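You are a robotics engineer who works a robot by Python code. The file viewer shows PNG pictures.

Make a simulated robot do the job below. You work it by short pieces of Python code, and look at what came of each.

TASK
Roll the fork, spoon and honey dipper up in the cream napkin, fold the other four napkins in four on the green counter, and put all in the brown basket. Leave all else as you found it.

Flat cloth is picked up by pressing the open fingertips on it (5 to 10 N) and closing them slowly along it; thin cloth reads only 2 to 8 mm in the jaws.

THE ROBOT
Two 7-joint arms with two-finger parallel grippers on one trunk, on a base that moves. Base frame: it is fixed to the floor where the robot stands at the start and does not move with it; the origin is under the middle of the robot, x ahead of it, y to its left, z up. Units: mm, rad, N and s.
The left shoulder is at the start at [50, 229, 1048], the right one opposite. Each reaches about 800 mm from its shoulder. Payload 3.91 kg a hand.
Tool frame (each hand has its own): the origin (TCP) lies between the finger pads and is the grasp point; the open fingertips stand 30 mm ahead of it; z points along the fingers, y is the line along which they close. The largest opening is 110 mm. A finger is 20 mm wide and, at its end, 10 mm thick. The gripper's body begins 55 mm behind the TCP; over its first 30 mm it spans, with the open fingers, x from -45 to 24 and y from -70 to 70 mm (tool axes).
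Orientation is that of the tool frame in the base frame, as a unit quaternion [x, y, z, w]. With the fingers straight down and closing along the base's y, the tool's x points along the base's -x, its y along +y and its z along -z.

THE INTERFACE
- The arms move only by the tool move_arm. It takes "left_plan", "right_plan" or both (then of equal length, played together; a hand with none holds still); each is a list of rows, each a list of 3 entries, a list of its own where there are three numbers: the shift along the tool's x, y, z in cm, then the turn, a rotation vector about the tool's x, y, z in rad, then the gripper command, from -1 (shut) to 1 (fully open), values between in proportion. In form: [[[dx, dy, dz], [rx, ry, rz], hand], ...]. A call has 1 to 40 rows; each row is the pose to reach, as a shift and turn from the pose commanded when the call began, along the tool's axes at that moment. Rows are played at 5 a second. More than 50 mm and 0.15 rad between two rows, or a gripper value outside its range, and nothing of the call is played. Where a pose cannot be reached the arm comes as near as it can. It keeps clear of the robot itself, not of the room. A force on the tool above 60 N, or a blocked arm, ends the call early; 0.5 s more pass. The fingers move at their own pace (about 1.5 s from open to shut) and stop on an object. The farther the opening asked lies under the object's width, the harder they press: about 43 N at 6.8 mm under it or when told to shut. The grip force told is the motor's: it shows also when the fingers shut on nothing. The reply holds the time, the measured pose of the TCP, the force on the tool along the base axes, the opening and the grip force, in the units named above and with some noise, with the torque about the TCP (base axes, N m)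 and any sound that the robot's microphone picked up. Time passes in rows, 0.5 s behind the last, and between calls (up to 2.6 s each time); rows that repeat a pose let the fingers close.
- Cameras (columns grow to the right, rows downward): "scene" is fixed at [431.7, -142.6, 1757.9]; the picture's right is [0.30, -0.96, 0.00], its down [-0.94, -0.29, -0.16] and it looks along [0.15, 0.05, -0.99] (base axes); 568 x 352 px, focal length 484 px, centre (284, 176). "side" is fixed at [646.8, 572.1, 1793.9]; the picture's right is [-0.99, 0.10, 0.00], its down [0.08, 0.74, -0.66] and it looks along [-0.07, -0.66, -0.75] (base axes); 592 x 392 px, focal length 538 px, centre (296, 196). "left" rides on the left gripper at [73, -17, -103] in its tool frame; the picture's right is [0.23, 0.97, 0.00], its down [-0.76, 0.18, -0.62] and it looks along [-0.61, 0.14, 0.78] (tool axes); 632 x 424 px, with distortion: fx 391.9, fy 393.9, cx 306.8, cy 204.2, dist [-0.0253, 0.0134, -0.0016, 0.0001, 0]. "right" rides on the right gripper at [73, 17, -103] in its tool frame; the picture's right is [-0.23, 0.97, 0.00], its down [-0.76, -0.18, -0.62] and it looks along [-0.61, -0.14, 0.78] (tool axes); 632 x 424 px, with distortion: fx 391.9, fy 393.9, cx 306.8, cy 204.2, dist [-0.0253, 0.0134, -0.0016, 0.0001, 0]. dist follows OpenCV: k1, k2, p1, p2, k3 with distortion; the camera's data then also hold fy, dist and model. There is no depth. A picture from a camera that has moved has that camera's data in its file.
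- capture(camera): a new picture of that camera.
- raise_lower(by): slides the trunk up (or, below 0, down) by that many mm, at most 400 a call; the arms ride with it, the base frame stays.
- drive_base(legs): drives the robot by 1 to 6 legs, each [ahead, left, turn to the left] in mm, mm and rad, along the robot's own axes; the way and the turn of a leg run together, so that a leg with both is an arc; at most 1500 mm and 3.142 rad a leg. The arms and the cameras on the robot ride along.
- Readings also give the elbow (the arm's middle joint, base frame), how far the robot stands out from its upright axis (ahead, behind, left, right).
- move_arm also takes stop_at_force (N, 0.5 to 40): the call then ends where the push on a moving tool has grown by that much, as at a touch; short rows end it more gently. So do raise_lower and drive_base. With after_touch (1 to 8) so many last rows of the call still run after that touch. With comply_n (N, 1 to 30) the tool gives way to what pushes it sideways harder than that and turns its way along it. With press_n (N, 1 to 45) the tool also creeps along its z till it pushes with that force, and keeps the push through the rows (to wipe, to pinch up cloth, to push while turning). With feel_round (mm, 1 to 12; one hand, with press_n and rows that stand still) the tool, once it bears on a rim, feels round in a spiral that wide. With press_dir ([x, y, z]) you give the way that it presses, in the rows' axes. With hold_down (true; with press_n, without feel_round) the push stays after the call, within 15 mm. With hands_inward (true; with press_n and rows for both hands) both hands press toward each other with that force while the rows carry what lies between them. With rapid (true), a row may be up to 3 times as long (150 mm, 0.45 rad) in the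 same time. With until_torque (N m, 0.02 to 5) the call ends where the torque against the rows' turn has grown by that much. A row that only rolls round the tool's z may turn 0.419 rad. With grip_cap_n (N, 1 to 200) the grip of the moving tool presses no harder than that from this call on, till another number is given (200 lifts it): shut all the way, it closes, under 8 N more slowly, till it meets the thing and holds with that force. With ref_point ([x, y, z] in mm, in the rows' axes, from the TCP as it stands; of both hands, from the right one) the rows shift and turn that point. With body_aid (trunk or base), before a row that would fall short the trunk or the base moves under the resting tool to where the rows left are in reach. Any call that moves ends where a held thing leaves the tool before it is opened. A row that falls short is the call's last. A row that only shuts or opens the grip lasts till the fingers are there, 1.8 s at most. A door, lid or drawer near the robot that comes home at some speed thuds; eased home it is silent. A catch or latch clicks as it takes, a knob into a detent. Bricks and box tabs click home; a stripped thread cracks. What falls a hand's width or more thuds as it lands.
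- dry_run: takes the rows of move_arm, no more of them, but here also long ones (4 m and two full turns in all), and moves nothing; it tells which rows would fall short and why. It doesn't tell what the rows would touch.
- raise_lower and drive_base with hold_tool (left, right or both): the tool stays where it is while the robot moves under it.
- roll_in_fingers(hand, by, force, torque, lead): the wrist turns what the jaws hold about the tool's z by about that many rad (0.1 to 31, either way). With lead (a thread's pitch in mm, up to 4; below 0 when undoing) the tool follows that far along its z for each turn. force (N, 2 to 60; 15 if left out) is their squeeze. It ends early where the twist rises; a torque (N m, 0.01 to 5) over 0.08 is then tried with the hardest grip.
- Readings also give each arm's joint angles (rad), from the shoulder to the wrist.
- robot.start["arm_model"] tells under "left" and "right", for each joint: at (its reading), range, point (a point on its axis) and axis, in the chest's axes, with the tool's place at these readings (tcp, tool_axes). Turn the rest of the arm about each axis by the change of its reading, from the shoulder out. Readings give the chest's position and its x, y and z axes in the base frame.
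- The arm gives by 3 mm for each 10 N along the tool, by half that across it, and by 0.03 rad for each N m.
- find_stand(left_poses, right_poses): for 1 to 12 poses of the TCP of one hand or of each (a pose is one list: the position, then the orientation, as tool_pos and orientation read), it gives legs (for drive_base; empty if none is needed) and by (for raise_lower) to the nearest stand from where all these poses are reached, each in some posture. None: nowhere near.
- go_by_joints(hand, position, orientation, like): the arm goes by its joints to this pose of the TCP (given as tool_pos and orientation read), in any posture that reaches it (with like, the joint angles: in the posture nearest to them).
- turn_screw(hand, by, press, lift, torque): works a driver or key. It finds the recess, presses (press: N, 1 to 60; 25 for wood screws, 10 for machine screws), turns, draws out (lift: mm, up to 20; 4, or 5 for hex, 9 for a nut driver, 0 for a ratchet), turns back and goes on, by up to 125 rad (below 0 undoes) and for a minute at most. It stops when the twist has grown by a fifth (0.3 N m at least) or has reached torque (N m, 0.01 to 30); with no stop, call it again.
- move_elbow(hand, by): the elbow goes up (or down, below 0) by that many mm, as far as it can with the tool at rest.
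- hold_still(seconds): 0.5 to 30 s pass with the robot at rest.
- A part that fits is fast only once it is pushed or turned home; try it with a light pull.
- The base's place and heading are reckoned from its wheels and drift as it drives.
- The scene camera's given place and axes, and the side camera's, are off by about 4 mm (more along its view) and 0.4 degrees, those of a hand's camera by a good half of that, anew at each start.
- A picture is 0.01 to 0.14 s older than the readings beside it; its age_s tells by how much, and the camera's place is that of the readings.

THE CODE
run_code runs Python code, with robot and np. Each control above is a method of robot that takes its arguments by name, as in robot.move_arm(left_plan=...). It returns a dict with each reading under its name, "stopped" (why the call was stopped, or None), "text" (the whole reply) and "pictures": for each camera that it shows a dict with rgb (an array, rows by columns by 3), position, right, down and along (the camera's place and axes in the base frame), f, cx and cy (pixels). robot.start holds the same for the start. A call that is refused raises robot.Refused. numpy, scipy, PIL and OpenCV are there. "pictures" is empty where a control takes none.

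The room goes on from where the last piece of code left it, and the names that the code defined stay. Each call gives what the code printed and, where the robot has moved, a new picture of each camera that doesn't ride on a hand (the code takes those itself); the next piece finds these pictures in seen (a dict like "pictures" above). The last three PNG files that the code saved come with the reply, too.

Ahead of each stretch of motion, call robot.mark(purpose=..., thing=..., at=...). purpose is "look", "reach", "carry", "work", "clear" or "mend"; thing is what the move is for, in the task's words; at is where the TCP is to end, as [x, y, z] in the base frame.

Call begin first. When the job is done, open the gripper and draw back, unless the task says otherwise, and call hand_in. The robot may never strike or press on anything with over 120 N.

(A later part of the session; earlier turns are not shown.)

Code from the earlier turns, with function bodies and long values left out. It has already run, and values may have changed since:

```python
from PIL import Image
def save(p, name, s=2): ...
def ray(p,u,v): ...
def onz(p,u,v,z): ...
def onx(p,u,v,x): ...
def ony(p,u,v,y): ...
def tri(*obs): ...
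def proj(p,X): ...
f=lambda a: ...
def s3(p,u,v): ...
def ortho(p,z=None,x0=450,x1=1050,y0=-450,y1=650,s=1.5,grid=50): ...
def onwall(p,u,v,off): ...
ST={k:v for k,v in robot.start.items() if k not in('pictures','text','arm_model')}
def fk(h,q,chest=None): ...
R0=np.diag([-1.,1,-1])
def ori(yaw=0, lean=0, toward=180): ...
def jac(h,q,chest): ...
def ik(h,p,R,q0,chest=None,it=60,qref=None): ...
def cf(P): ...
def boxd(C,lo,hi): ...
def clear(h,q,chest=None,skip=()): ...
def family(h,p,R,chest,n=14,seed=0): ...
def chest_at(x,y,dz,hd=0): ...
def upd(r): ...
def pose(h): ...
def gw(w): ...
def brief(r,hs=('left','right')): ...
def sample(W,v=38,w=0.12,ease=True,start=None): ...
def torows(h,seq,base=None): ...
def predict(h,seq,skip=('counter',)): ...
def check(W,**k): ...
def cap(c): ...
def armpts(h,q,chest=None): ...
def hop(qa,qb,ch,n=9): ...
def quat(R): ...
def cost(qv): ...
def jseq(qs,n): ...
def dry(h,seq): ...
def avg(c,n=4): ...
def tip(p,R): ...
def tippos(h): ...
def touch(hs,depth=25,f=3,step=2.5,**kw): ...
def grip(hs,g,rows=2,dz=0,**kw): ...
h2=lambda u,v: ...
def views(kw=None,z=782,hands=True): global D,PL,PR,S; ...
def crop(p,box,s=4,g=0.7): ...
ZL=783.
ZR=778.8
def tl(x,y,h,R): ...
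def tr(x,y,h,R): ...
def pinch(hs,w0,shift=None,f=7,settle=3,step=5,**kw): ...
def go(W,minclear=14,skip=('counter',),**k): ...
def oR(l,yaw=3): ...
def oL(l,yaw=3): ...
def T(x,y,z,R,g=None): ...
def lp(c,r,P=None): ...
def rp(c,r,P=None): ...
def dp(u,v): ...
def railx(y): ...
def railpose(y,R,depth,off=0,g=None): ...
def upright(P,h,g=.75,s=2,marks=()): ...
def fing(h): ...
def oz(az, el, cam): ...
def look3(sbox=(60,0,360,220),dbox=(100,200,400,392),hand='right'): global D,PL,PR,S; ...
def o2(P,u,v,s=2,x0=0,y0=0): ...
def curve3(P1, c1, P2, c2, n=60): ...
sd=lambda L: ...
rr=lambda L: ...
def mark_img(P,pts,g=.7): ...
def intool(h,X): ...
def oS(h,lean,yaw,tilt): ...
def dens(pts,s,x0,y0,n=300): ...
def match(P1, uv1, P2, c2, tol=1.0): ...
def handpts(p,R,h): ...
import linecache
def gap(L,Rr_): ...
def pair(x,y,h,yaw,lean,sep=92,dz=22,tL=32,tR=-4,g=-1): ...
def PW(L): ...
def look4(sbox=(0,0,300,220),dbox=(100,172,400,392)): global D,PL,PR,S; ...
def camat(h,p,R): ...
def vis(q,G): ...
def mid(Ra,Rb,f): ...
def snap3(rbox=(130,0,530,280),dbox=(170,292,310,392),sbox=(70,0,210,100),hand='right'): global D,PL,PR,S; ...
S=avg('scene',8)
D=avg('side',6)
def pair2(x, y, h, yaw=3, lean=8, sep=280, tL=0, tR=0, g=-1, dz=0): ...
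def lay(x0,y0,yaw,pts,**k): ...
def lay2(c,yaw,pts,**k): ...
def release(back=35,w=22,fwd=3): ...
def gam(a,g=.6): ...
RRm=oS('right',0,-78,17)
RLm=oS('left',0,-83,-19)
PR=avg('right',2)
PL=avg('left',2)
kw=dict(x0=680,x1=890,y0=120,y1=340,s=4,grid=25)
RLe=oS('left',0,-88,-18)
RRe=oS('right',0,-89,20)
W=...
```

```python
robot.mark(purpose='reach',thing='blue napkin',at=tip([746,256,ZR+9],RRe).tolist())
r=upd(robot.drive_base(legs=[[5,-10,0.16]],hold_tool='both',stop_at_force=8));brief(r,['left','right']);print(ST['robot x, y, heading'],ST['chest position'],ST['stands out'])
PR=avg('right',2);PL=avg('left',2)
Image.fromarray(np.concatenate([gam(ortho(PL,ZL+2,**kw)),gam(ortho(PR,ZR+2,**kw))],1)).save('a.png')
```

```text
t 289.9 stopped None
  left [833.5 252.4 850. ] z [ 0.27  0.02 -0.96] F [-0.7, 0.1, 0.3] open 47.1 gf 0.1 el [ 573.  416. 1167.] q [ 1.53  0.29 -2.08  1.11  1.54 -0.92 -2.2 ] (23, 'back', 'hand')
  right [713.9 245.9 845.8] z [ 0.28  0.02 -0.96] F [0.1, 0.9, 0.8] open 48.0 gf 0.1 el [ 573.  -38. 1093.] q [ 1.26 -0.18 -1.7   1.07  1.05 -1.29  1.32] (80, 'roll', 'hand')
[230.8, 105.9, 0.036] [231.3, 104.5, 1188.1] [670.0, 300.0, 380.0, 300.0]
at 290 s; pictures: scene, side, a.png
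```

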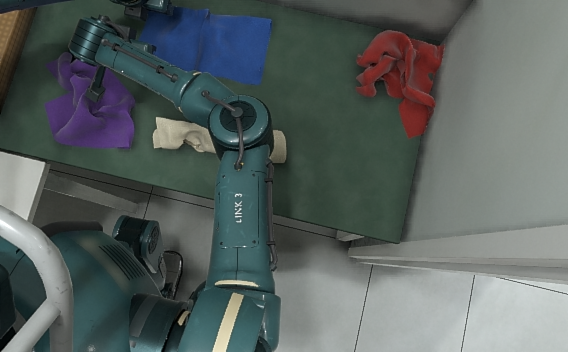

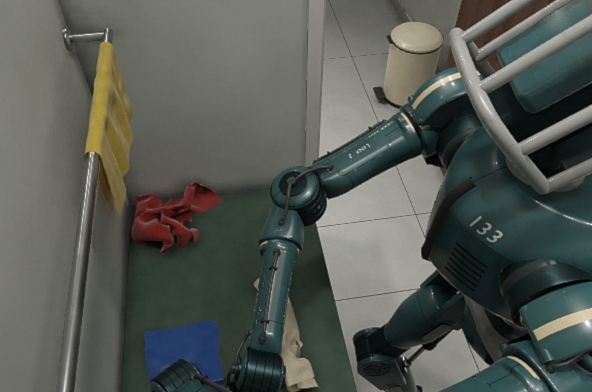

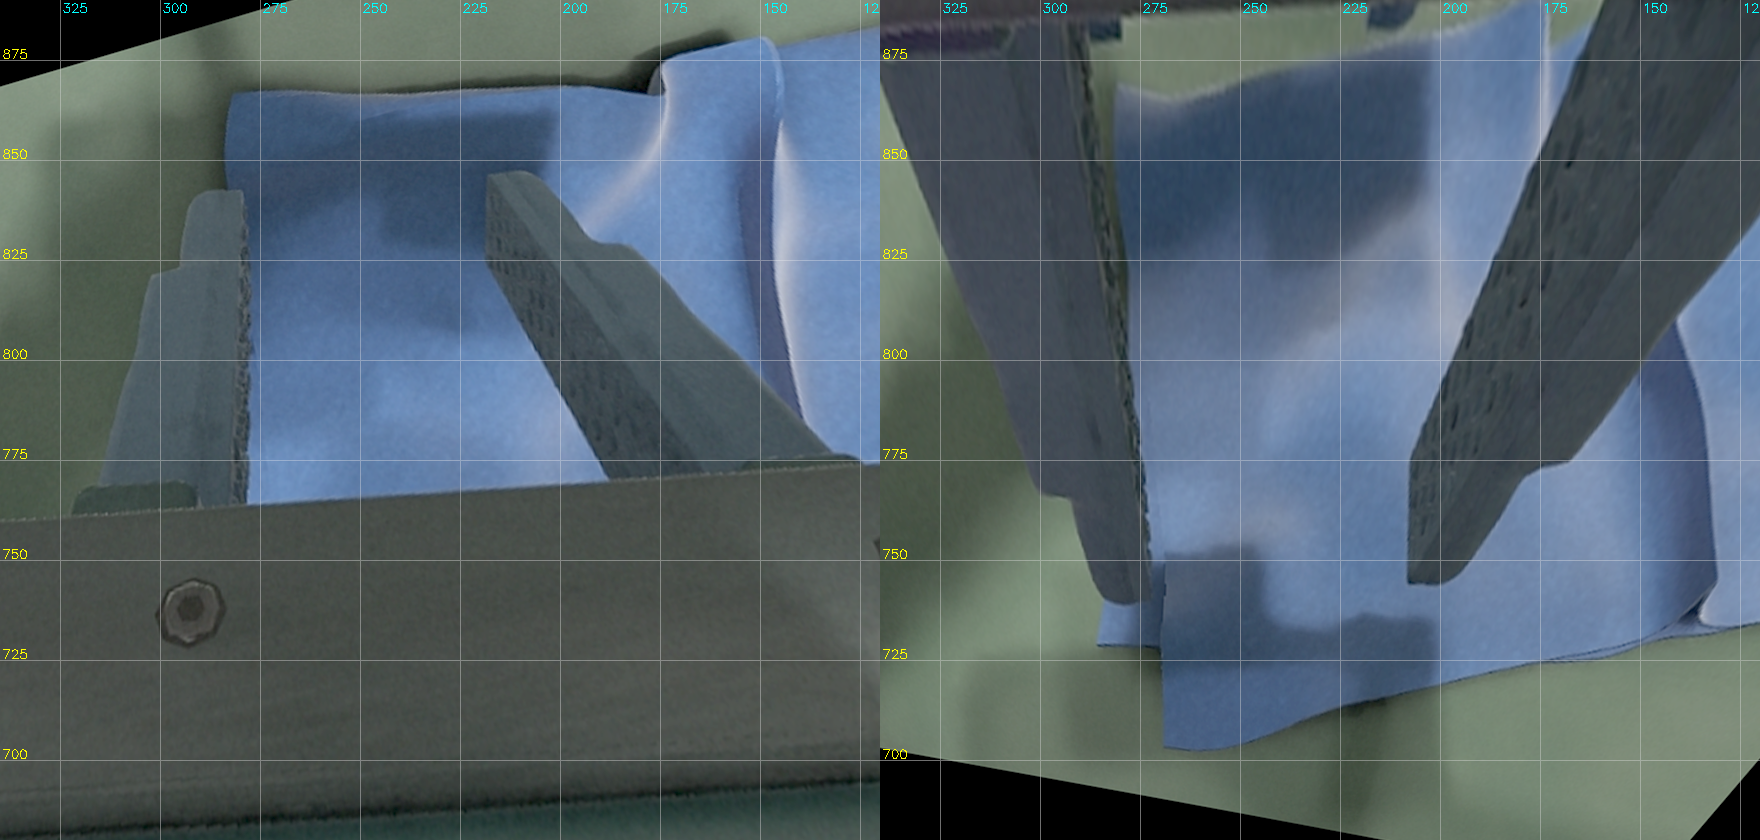

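```python
W={'left':[T(857,252,ZL+10,RLe,gw(47))],'right':[T(746,254.5,ZR+9,RRe,gw(47))]}
go(W,v=14,skip=('counter','roll'),minclear=8);
robot.mark(purpose='work',thing='blue napkin',at=pose('right')[0].tolist())
pinch(['left','right'],47,shift=[0,-21,0],step=7)
def hands(box=(0,0,632,280),name='a.png'):
    global PL,PR
    PL=cap('left');PR=cap('right');Image.fromarray(np.concatenate([crop(PL,box,2,.6),crop(PR,box,2,.6)],0)).save(name)
hands()
```

```text
t 291.4 stopped None
  left [847.8 251.4 821.5] z [ 0.31  0.01 -0.95] F [-0.9, 0.3, 0.6] open 47.1 gf 0.0 el [ 573.  403. 1144.] q [ 1.46  0.25 -2.08  1.    1.5  -0.85 -2.26] (14, 'back', 'hand')
  right [735.9 254.5 815.9] z [ 0.34  0.01 -0.94] F [0.2, 1.0, 0.5] open 48.0 gf 0.1 el [ 558.  -13. 1079.] q [ 1.2  -0.27 -1.73  0.88  0.97 -1.2   1.33] (48, 'roll', 'hand')
  * left joints allow a turn about the tool's z of [0.698, -5.236]
  * right joints allow a turn about the tool's z of [1.92, -2.793]
t 293.8 stopped None
  left [851.1 230.9 818.7] z [ 0.31  0.01 -0.95] F [-1.2, 0.8, 9.0] open 4.3 gf 10.8 el [ 576.  385. 1136.] q [ 1.43  0.18 -2.06  0.94  1.5  -0.86 -2.24] (12, 'back', 'hand')
  right [739.7 234.6 809.6] z [ 0.35  0.01 -0.94] F [1.9, 2.5, 7.3] open 2.5 gf 13.0 el [ 564.  -33. 1074.] q [ 1.19 -0.2  -1.73  0.94  0.95 -1.19  1.34] (41, 'roll', 'hand')
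  * left_mean force [-1.06, 0.84, 9.04]
  * right_mean force [1.89, 2.64, 7.31]
  * left joints allow a turn about the tool's z of [0.698, -5.236]
  * right joints allow a turn about the tool's z of [2.094, -2.793]
  tips [array([860.5, 231.3, 790.2]), array([750.2, 235. , 781.5])]
at 294 s; pictures: scene, side, a.png
```

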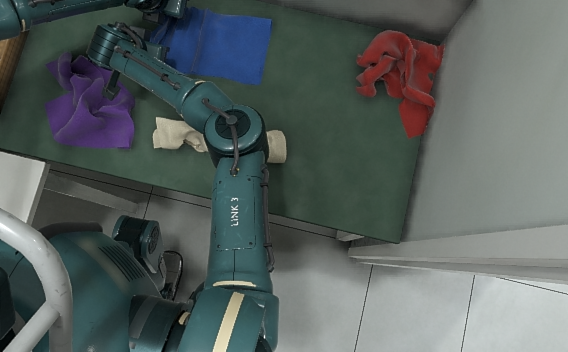

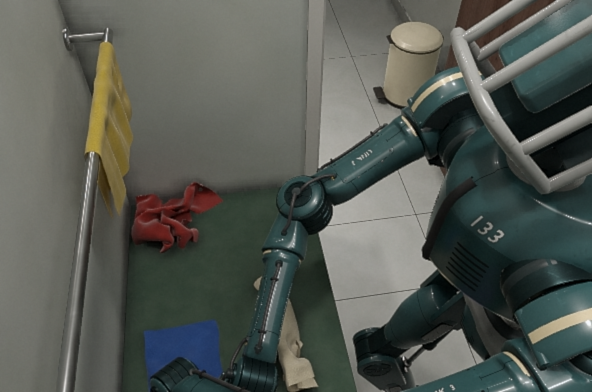

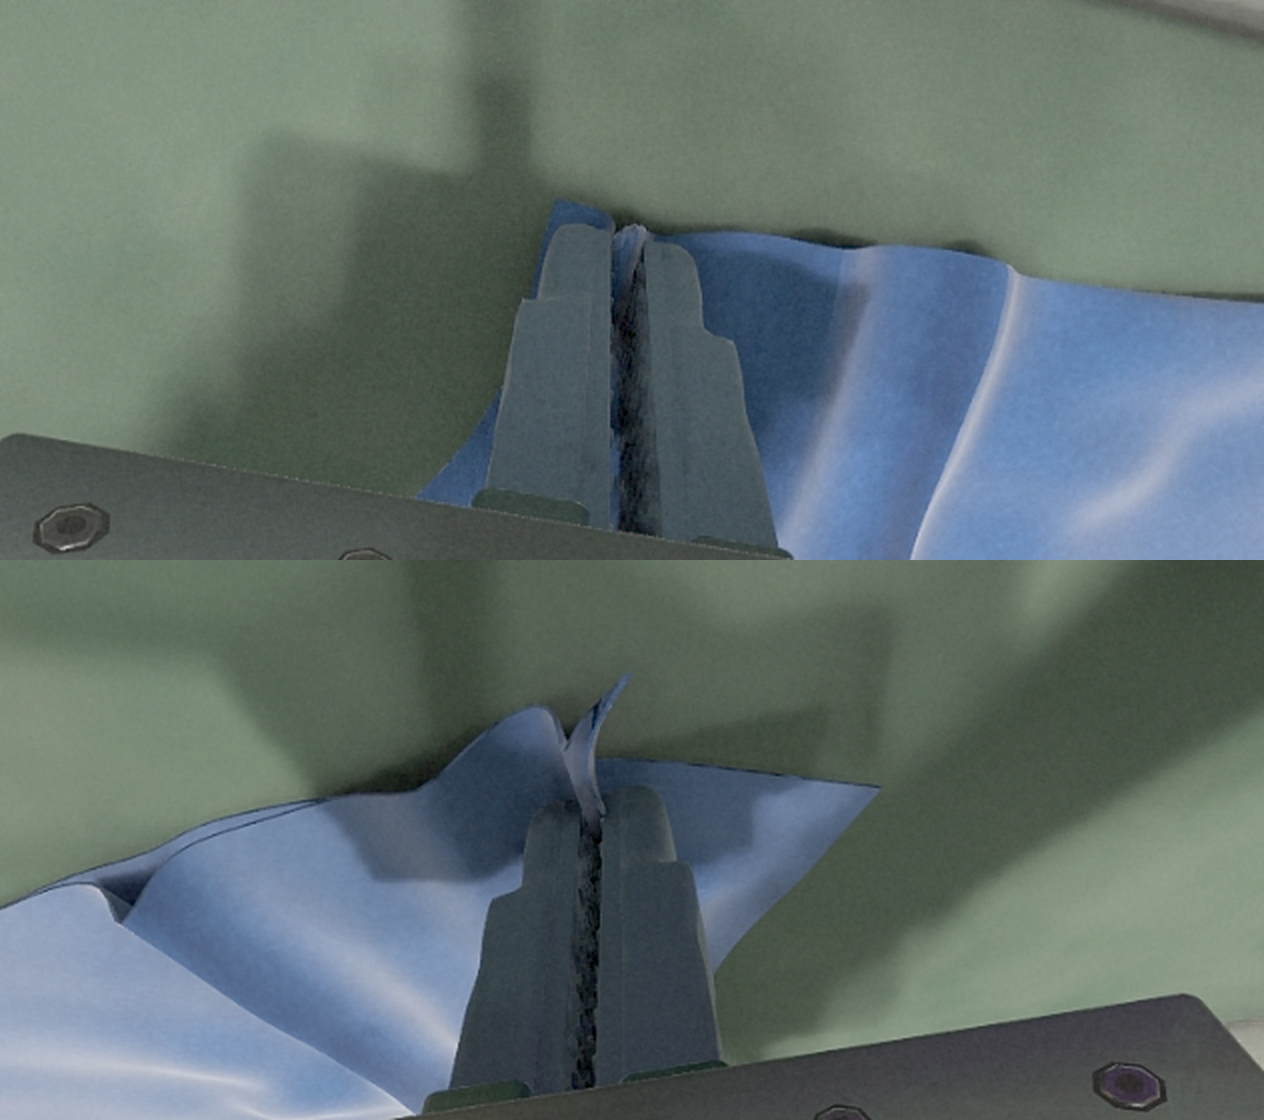

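```python
RRe=oS('right',2.2,-89,20)
robot.mark(purpose='mend',thing='blue napkin',at=tip([746,253,ZR+4],RRe).tolist())
go({'right':[T(749,240,ZR+11,RRe,gw(25)),T(745,253,ZR+9,RRe,gw(53))]},v=8,hold=1,skip=('counter','roll'),minclear=8);
P1=cap('right')
pinch(['right'],53,shift=[0,-21,0],step=4,settle=4)
PR=cap('right');Image.fromarray(np.concatenate([crop(P1,(0,0,632,280),2,.6),crop(PR,(0,0,632,280),2,.6)],0)).save('a.png')
```

```text
t 295.1 stopped None
  right [734.5 252.5 813. ] z [ 0.34 -0.03 -0.94] F [0.3, 0.8, 0.5] open 53.0 gf 0.0 el [ 554.   -4. 1077.] q [ 1.19 -0.3  -1.73  0.83  0.97 -1.23  1.31] (48, 'roll', 'hand')
  * right joints allow a turn about the tool's z of [1.92, -2.618]
t 298.9 stopped None
  right [736.7 232.7 809.3] z [ 0.34 -0.03 -0.94] F [-0.7, 2.0, 8.0] open 2.8 gf 7.2 el [ 561.  -27. 1073.] q [ 1.18 -0.22 -1.72  0.92  0.95 -1.23  1.33] (43, 'roll', 'hand')
  * left_mean force [0.26, -0.14, 5.86]
  * right_mean force [-0.31, 2.26, 7.03]
  * right joints allow a turn about the tool's z of [1.92, -2.793]
  tips [array([746.9, 231.7, 781.1])]
at 299 s; pictures: scene, side, a.png
```

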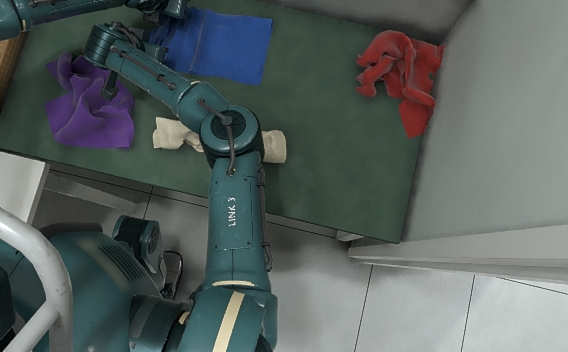

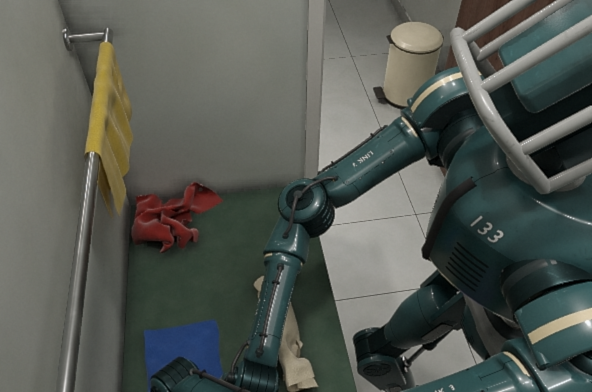

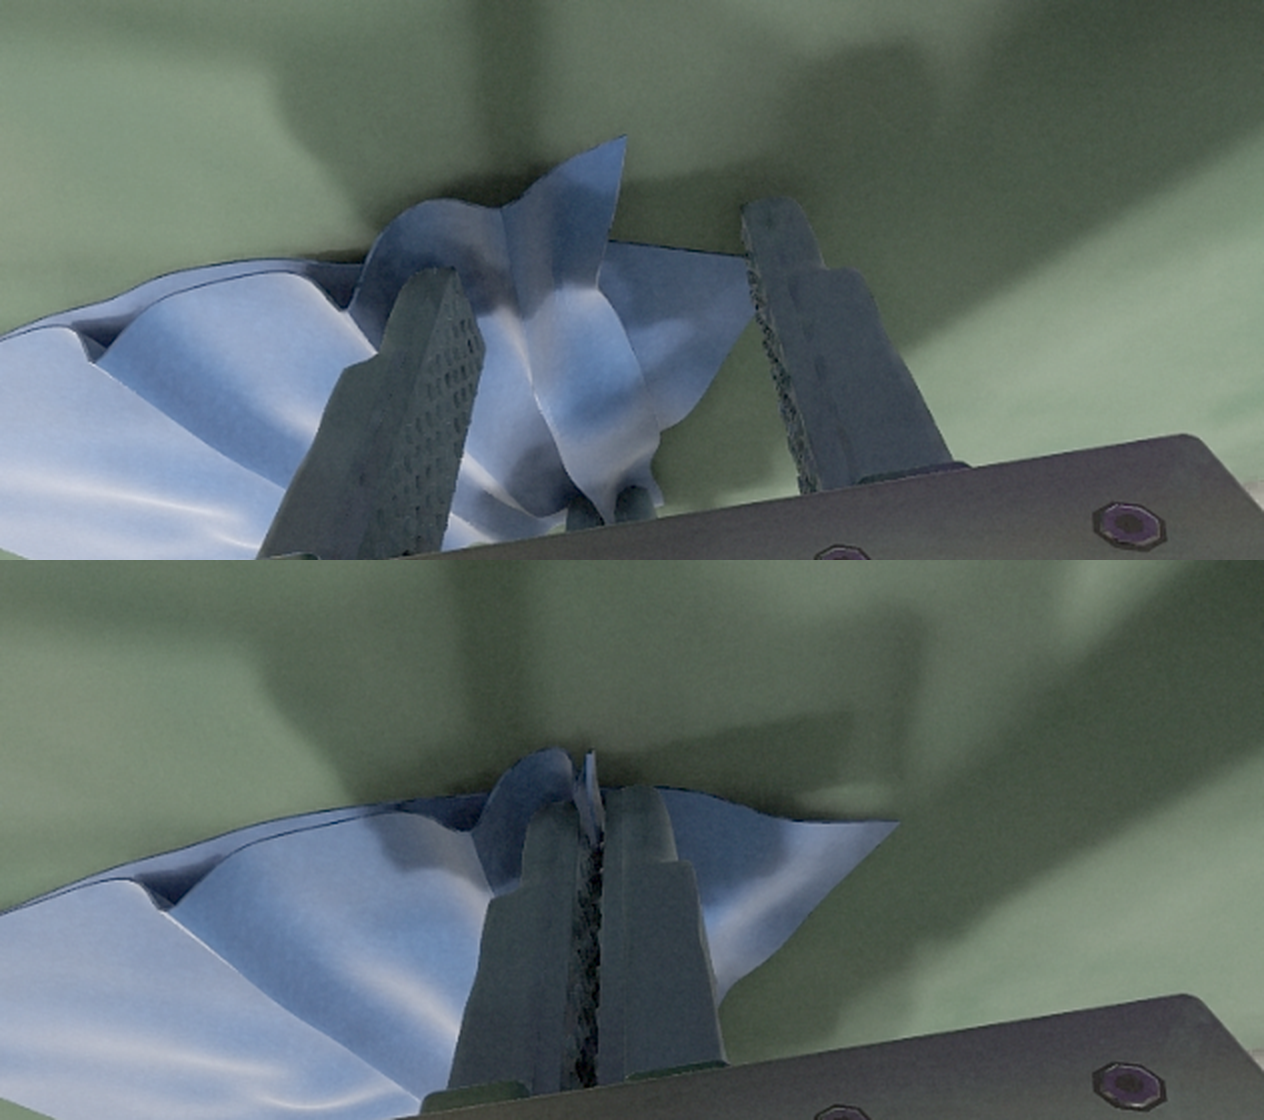

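```python
RL45=oS('left',0,-45,0);RR45=oS('right',0,45,0)
pl,Rl=pose('left');pr_,Rr=pose('right')
W={'left':[T(859,232,ZL+13,RLe,gw(30)),T(850,245,ZL+55,RLe,gw(46)),T(790,270,ZL+75,mid(RLe,RL45,.5),gw(46)),T(735,250,ZL+70,RL45,gw(46))],
   'right':[T(747,232,ZR+10,RRe,gw(22)),T(745,215,ZR+55,RRe,gw(46)),T(740,110,ZR+75,mid(RRe,RR45,.5),gw(46)),T(762,35,ZR+70,RR45,gw(46))]}
S_=sample(W,v=[6,25,38,38]);print(predict('right',S_['right']),predict('left',S_['left']),[gap(x,y) for x,y in zip(S_['left'],S_['right'])])
```

```text
{'clear': (45, 'roll', 'hand', 0), 'ikerr': np.float64(0.0), 'lim': np.float64(0.18), 'q': [1.45, 0.34, -1.77, 1.28, 1.53, -1.31, -1.36], 'el': [587.0, -197.0, 1147.0]} {'clear': (12, 'back', 'hand', 0), 'ikerr': np.float64(0.0), 'lim': np.float64(0.51), 'q': [1.63, 0.43, -2.04, 1.45, 1.69, -1.14, -1.42], 'el': [557.0, 459.0, 1197.0]} [22.2, 21.6, 18.8, 15.2, 9.8, 8.2, 8.4, 8.8, 11.8, 18.2, 24.8, 32.7, 40.2, 47.1, 52.6, 57.5, 61.6, 64.5, 66.2, 66.7, 66.1, 64.2, 61.7, 59.9, 59.1]
at 299 s; pictures: none, as the robot has not moved
```

```python
W={'left':[T(859,232,ZL+13,RLe,gw(30)),T(855,240,ZL+55,RLe,gw(46)),T(815,265,ZL+70,mid(RLe,RL45,.35),gw(46)),T(740,265,ZL+65,RL45,gw(46))],
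   'right':[T(746,232,ZR+10,RRe,gw(22)),T(738,205,ZR+55,RRe,gw(46)),T(735,100,ZR+70,mid(RRe,RR45,.5),gw(46)),T(760,40,ZR+65,RR45,gw(46))]}
S_=sample(W,v=[6,25,38,38]);print(min(gap(x,y) for x,y in zip(S_['left'],S_['right'])))
robot.mark(purpose='mend',thing='blue napkin',at=W['right'][-1][0].tolist())
go(W,v=[6,25,38,38],skip=('counter','roll'),minclear=8);
def tops(x0=660,x1=900,y0=-30,y1=330,s=2.4,z=2):
    global PL,PR,S
    PL=avg('left',2);PR=avg('right',2);S=avg('scene',3);kw=dict(x0=x0,x1=x1,y0=y0,y1=y1,s=s,grid=25)
    Image.fromarray(np.concatenate([gam(ortho(PL,ZL+z,**kw)),gam(ortho(PR,ZR+z,**kw))],1)).save('a.png')
    Image.fromarray(gam(ortho(S,780+z,**kw),.7)).save('b.png')
tops()
```

```text
22.3
t 304.3 stopped None
  left [739.8 266.4 875.4] z [-0.01 -0.   -1.  ] F [-0.1, 0.0, 0.3] open 45.0 gf 0.0 el [ 555.  466. 1192.] q [ 1.62  0.46 -2.05  1.43  1.69 -1.13 -1.47] (91, 'back', 'hand')
  right [759.8  38.8 871. ] z [-0. -0. -1.] F [0.0, 0.1, 0.9] open 45.6 gf 0.1 el [ 588. -194. 1142.] q [ 1.43  0.33 -1.77  1.28  1.51 -1.3  -1.35] (89, 'back', 'hand')
  * left joints allow a turn about the tool's z of [1.396, -4.538]
  * right joints allow a turn about the tool's z of [4.363, -1.571]
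at 304 s; pictures: scene, side, a.png, b.png
```

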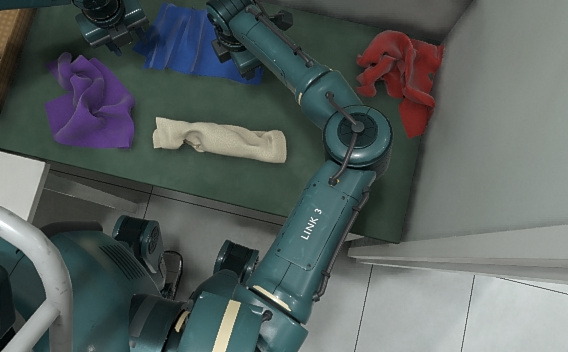

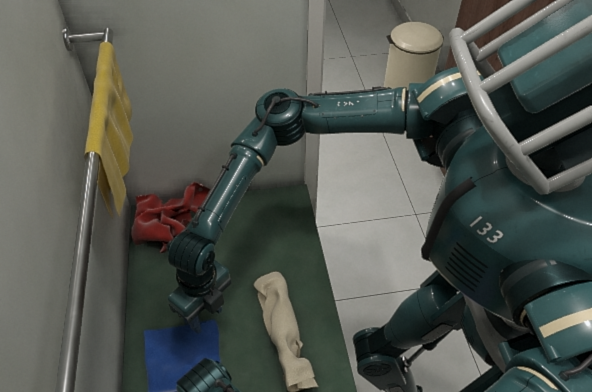

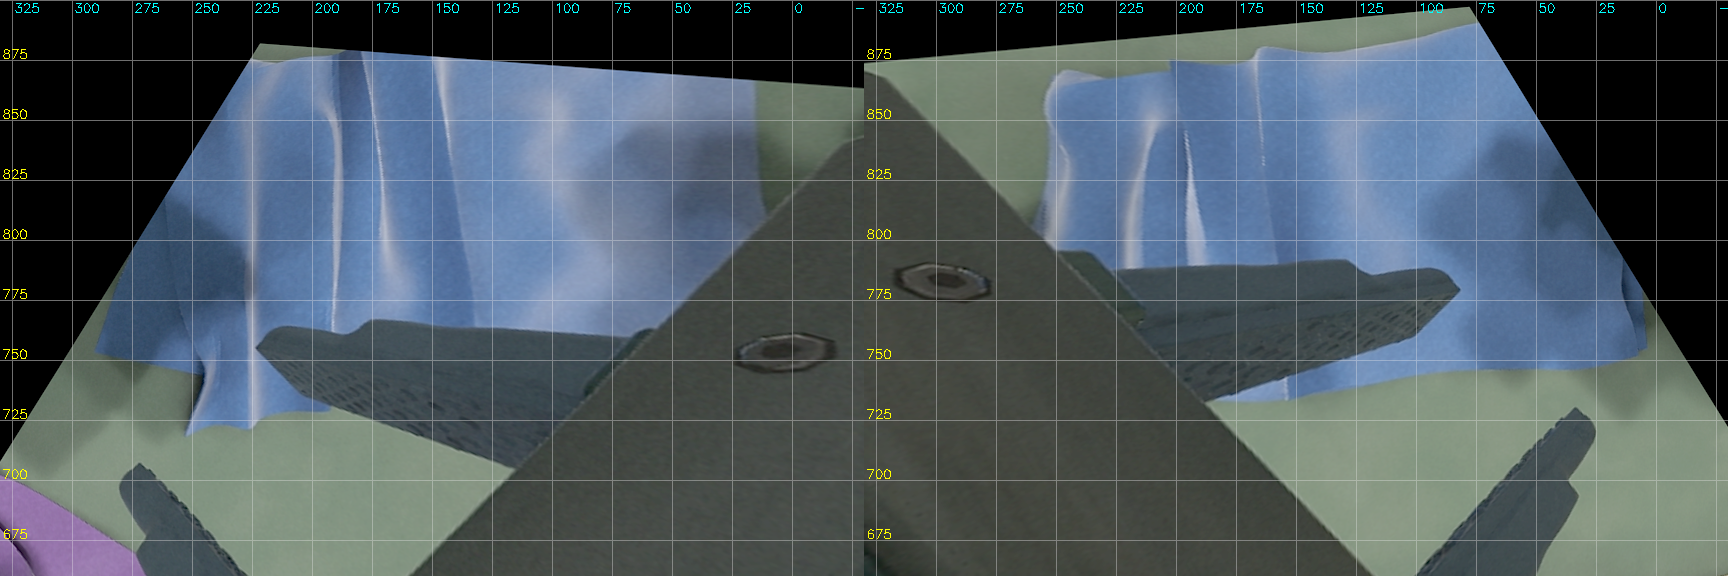

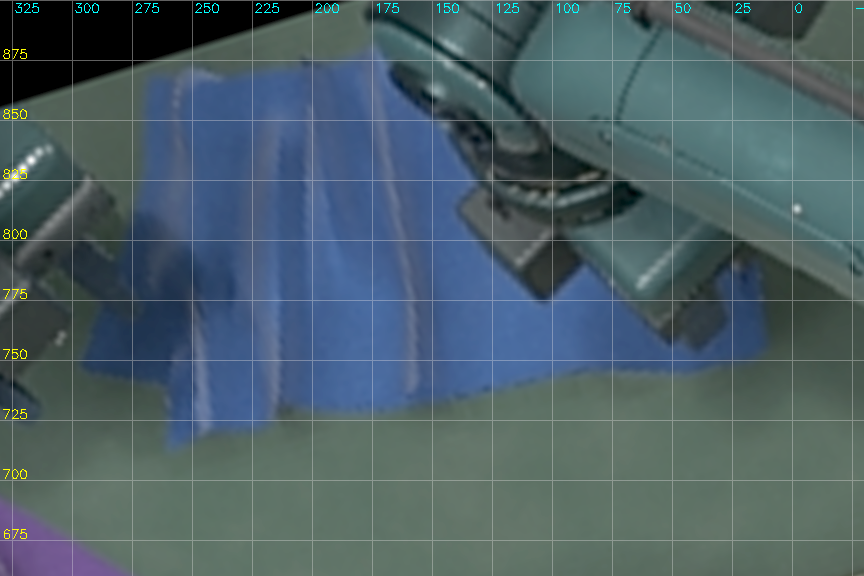

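```python
RLp=ori(-135,1.5,135);RRp=ori(90+48,0.5,228)
W={'left':[T(740,231,ZL+7,RLp,gw(46))],'right':[T(752+32*0.669,5+32*0.743,ZR+6,RRp,gw(46))]}
robot.mark(purpose='reach',thing='blue napkin',at=W['right'][0][0].tolist())
go(W,v=22,skip=('counter','roll'),minclear=8);
robot.mark(purpose='work',thing='blue napkin',at=pose('right')[0].tolist())
pinch(['left','right'],46,step=7,settle=2)
hands()
```

```text
t 305.9 stopped None
  left [739.3 231.1 819.4] z [ 0.01 -0.01 -1.  ] F [-0.1, 0.0, 0.3] open 45.0 gf 0.1 el [ 566.  434. 1155.] q [ 1.49  0.35 -2.05  1.32  1.62 -1.04 -1.41] (64, 'roll', 'hand')
  right [773.2  28.9 814.6] z [ 0.  0. -1.] F [0.0, 0.1, 0.8] open 45.6 gf 0.0 el [ 585. -180. 1113.] q [ 1.34  0.28 -1.81  1.12  1.49 -1.2  -1.5 ] (58, 'roll', 'hand')
  * left joints allow a turn about the tool's z of [1.571, -4.538]
  * right joints allow a turn about the tool's z of [4.538, -1.396]
t 318.7 stopped None
  left [740.  230.3 814.9] z [ 0.03 -0.03 -1.  ] F [-0.4, -0.1, 7.3] open 2.2 gf 42.5 el [ 565.  435. 1150.] q [ 1.47  0.35 -2.04  1.32  1.6  -1.02 -1.42] (60, 'roll', 'hand')
  right [773.6  29.  808.3] z [ 0.01  0.   -1.  ] F [-0.6, 0.0, 7.0] open 2.2 gf 7.0 el [ 584. -178. 1108.] q [ 1.32  0.27 -1.8   1.09  1.48 -1.19 -1.51] (51, 'roll', 'hand')
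  * left_mean force [-0.26, -0.15, 6.8]
  * right_mean force [-0.37, -0.35, 6.37]
  * left joints allow a turn about the tool's z of [1.571, -4.363]
  * right joints allow a turn about the tool's z of [4.538, -1.396]
  tips [array([740.8, 229.5, 784.9]), array([773.8,  29.1, 778.3])]
at 319 s; pictures: scene, side, a.png
```

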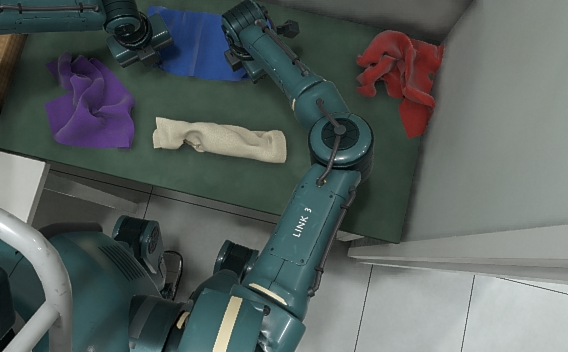

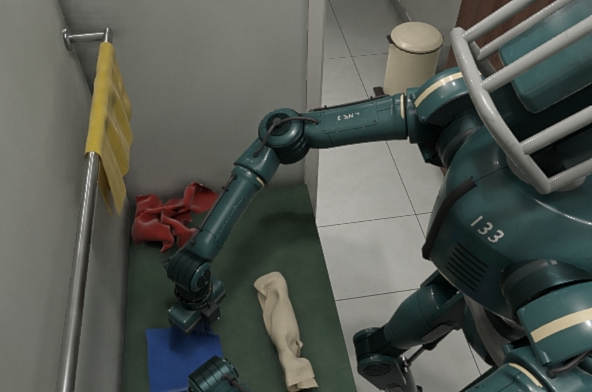

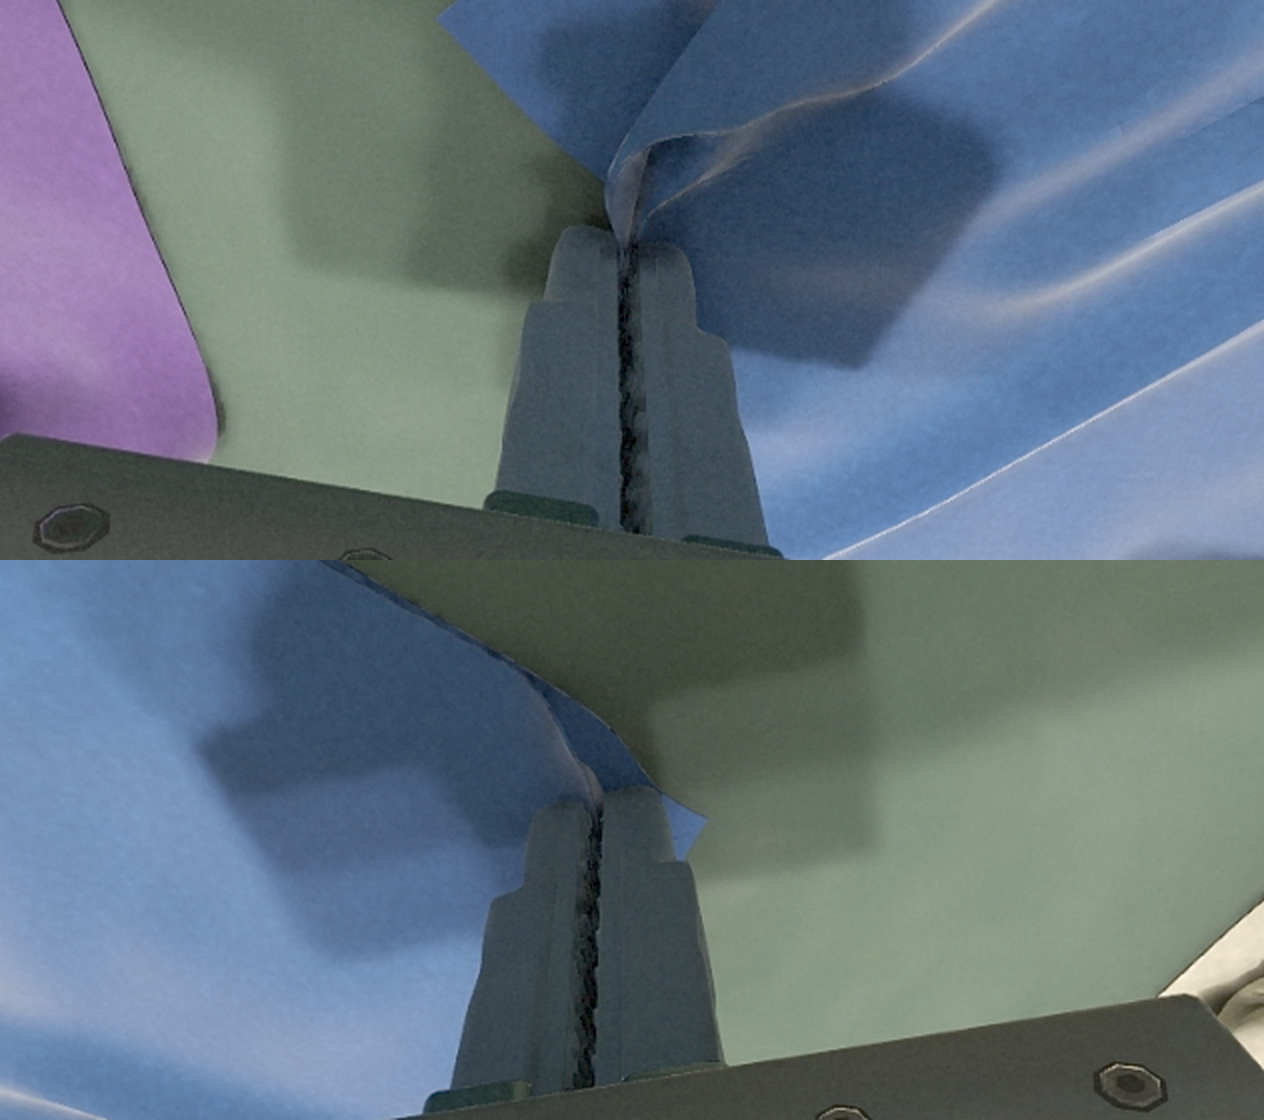

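```python
def pair3(x,y,h,yaw,lean,sep,t,twist=0,**k):
    # like pair2, hands tilted outward by t and turned inward by twist about the vertical
    a=np.radians(yaw);e=np.array([-np.sin(a),np.cos(a),0]);c=np.array([x,y,0.])
    def RR_(h_,s): return ori(0,lean,180+yaw)@R0.T@oS(h_,0,yaw+s*twist,t)
    return T(*(c+e*sep/2+[0,0,ZL+h]),RR_('left',-1),-1),T(*(c-e*sep/2+[0,0,ZR+h]),RR_('right',1),-1)
L0=[pair3(765,131,40,8,2,208,2,45),pair3(810,140,105,6,12,222,8,25),pair3(815,150,165,4,16,232,14,8),pair3(745,152,255,3,10,238,18,0),pair3(682,155,315,3,6,240,20,0)]
W=PW(L0);S_=sample(W,v=28,w=0.09);print(predict('right',S_['right']),predict('left',S_['left']),min(gap(x,y) for x,y in zip(S_['left'],S_['right'])))
robot.mark(purpose='mend',thing='blue napkin',at=L0[-1][1][0].tolist())
go(W,v=28,w=0.09);look4()
```

```text
{'clear': (-4, 'frame', 'upper', 18), 'ikerr': np.float64(0.0), 'lim': np.float64(0.6), 'q': [1.76, 0.71, -1.45, 1.82, 1.83, -1.41, -0.48], 'el': [537.0, -303.0, 1236.0]} {'clear': (61, 'back', 'hand', 8), 'ikerr': np.float64(0.0), 'lim': np.float64(0.53), 'q': [2.02, 0.91, -1.76, 1.87, 2.0, -1.3, -0.64], 'el': [452.0, 573.0, 1274.0]} 48.2
Traceback (most recent call last):
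  File "code150", line 10, in <module>
    go(W,v=28,w=0.09);look4()
    ~~^^^^^^^^^^^^^^^
  File "code57", line 7, in go
    if pr['clear'][0]<min(minclear,c0-1): raise RuntimeError('clearance %s %s'%(h,pr))
                                          ^^^^^^^^^^^^^^^^^^^^^^^^^^^^^^^^^^^^^^^^^^^^
RuntimeError: clearance right {'clear': (-4, 'frame', 'upper', 18), 'ikerr': np.float64(0.0), 'lim': np.float64(0.6), 'q': [1.76, 0.71, -1.45, 1.82, 1.83, -1.41, -0.48], 'el': [537.0, -303.0, 1236.0]}
at 319 s; pictures: none, as the robot has not moved
```

```python
def pair3(x,y,h,yaw,lean,sep,tL,tR,twist=0):
    a=np.radians(yaw);e=np.array([-np.sin(a),np.cos(a),0]);c=np.array([x,y,0.])
    def RR_(h_,s,t): return ori(0,lean,180+yaw)@R0.T@oS(h_,0,yaw+s*twist,t)
    return T(*(c+e*sep/2+[0,0,ZL+h]),RR_('left',-1,tL),-1),T(*(c-e*sep/2+[0,0,ZR+h]),RR_('right',1,tR),-1)
L0=[pair3(765,131,40,8,2,208,2,0,45),pair3(810,145,105,6,12,222,8,2,25),pair3(815,165,165,4,16,232,14,5,8),pair3(745,178,255,3,8,238,18,8,0),pair3(688,182,312,3,3,240,20,10,0)]
W=PW(L0);S_=sample(W,v=28,w=0.09);print(predict('right',S_['right']),predict('left',S_['left']),min(gap(x,y) for x,y in zip(S_['left'],S_['right'])))
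robot.mark(purpose='mend',thing='blue napkin',at=L0[-1][1][0].tolist())
go(W,v=28,w=0.09,minclear=20);look4()
```

```text
{'clear': (50, 'part', 'upper', 18), 'ikerr': np.float64(0.0), 'lim': np.float64(0.44), 'q': [1.79, 0.51, -1.48, 1.67, 1.8, -1.56, -0.4], 'el': [566.0, -247.0, 1251.0]} {'clear': (61, 'back', 'hand', 8), 'ikerr': np.float64(0.0), 'lim': np.float64(0.53), 'q': [2.0, 0.94, -1.77, 1.79, 2.04, -1.37, -0.73], 'el': [447.0, 579.0, 1268.0]} 47.1
t 323.0 stopped None
  left [ 681.6  307.7 1121.3] z [ 0.07 -0.34 -0.94] F [-0.1, -6.5, 0.4] open 2.2 gf 42.7 el [ 451.  577. 1269.] q [ 2.    0.93 -1.77  1.79  2.04 -1.36 -0.72] (100, 'rail', 'hand')
  right [ 693.3   58.1 1117.5] z [ 0.05  0.18 -0.98] F [-0.1, 7.2, 0.7] open 2.2 gf 7.0 el [ 567. -248. 1249.] q [ 1.78  0.51 -1.48  1.68  1.8  -1.55 -0.39] (49, 'part', 'upper')
  * left joints allow a turn about the tool's z of [2.269, -4.014]
  * right joints allow a turn about the tool's z of [3.491, -2.618]
at 325 s; pictures: scene, side, a.png, b.png
```

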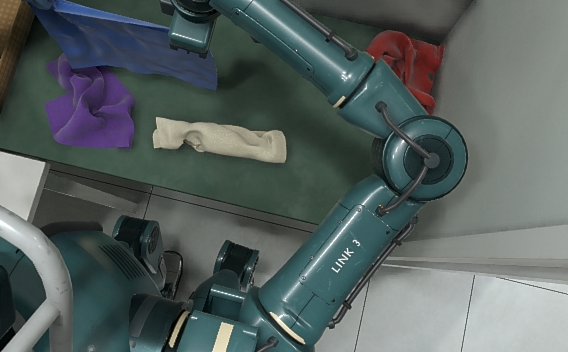

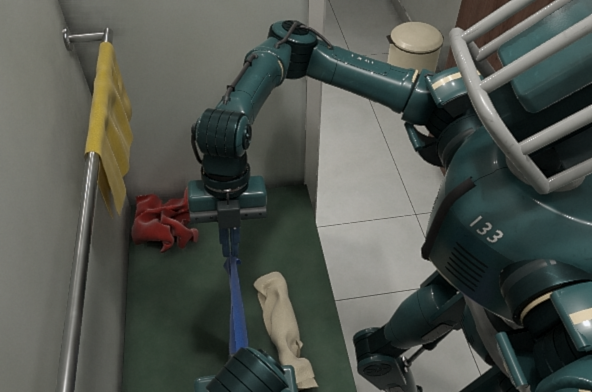

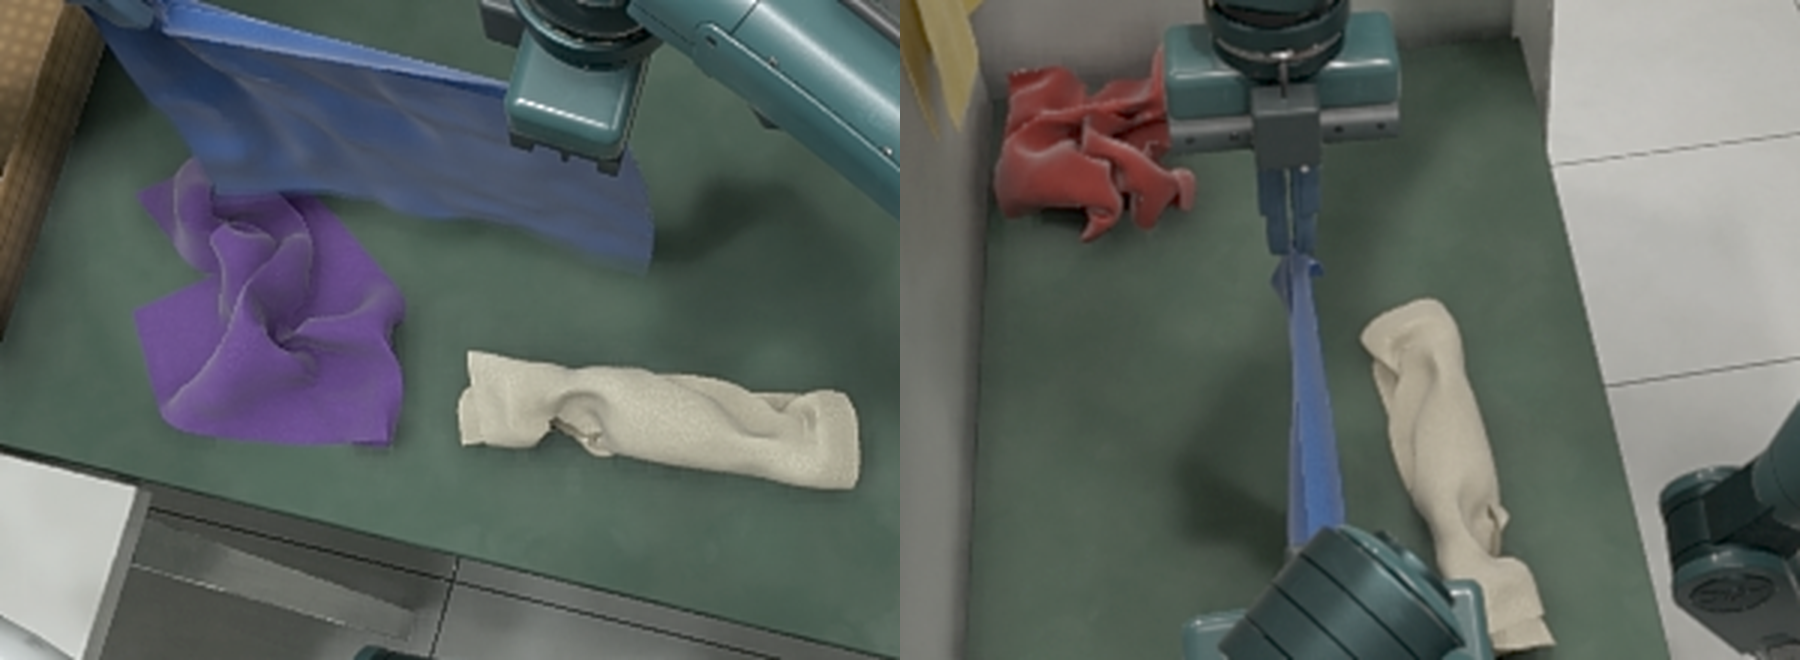

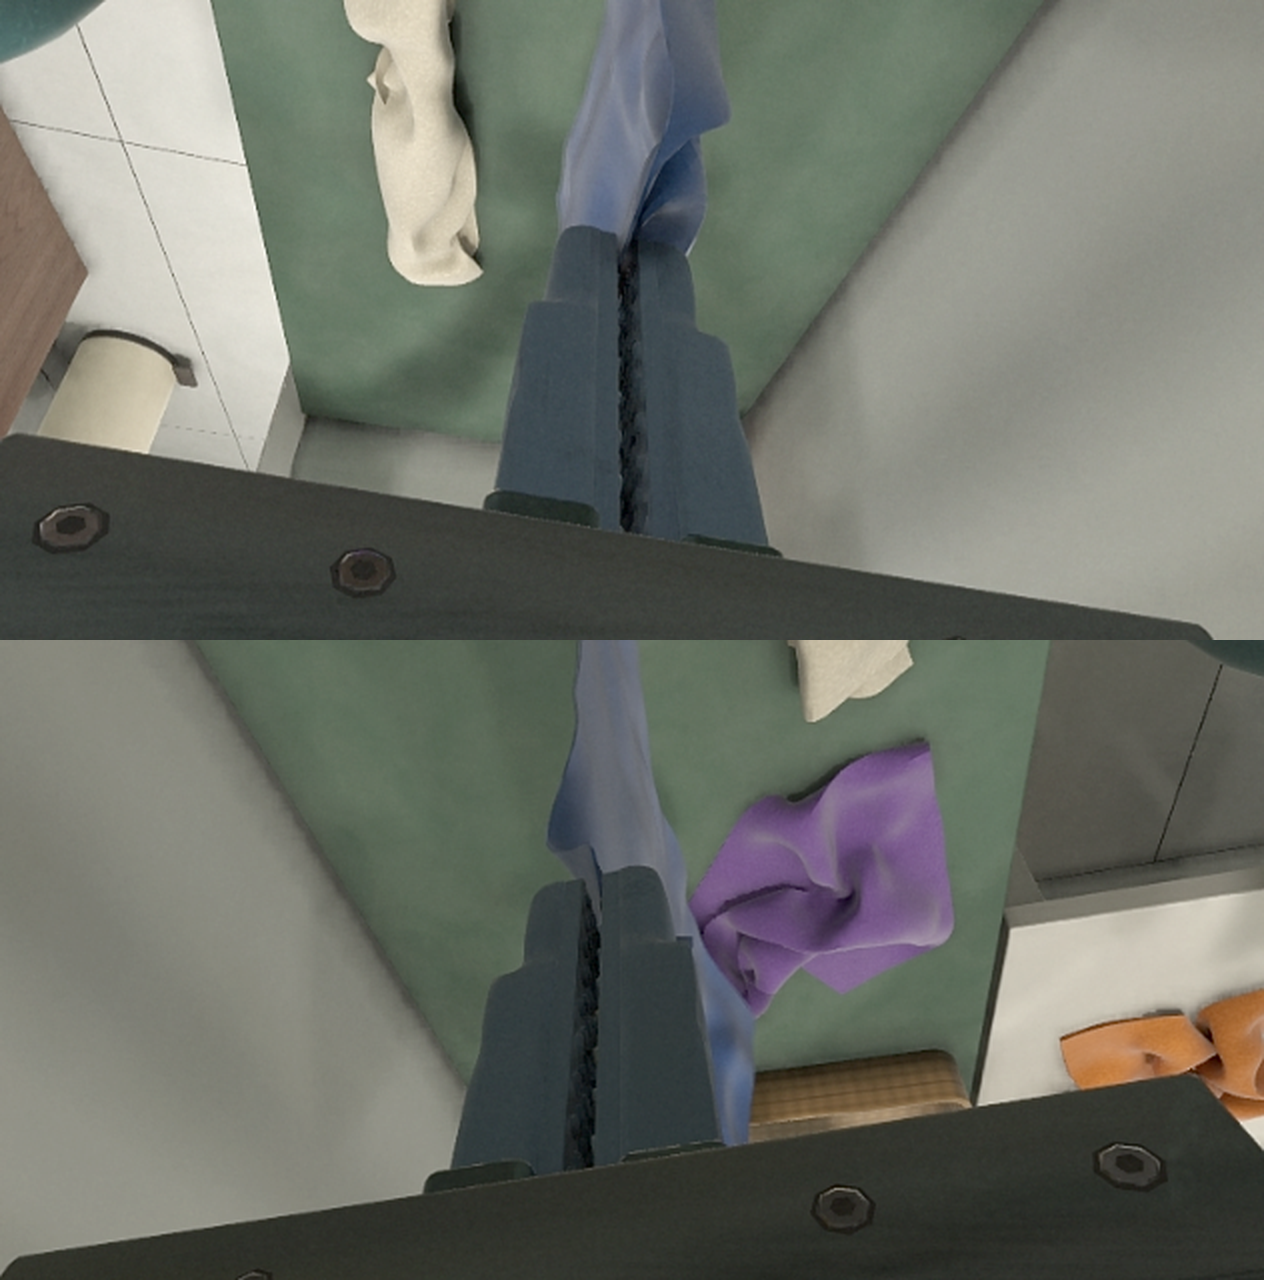

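```python
for uv in [(215,195),(420,212),(648,275)]:
    print(uv,[onx(*o2(S,*uv,3),x).round().tolist() for x in (675,685,695)])
Image.fromarray(np.concatenate([crop(S,(20,0,180,70),8,.6)],0)).save('a.png');Image.fromarray(crop(D,(205,235,265,365),8,.6)).save('b.png')
```

```text
(215, 195) [[675.0, 404.0, 785.0], [685.0, 427.0, 745.0], [695.0, 449.0, 705.0]]
(420, 212) [[675.0, 216.0, 895.0], [685.0, 231.0, 859.0], [695.0, 245.0, 824.0]]
(648, 275) [[675.0, 64.0, 906.0], [685.0, 73.0, 871.0], [695.0, 81.0, 836.0]]
at 325 s; pictures: a.png, b.png
```

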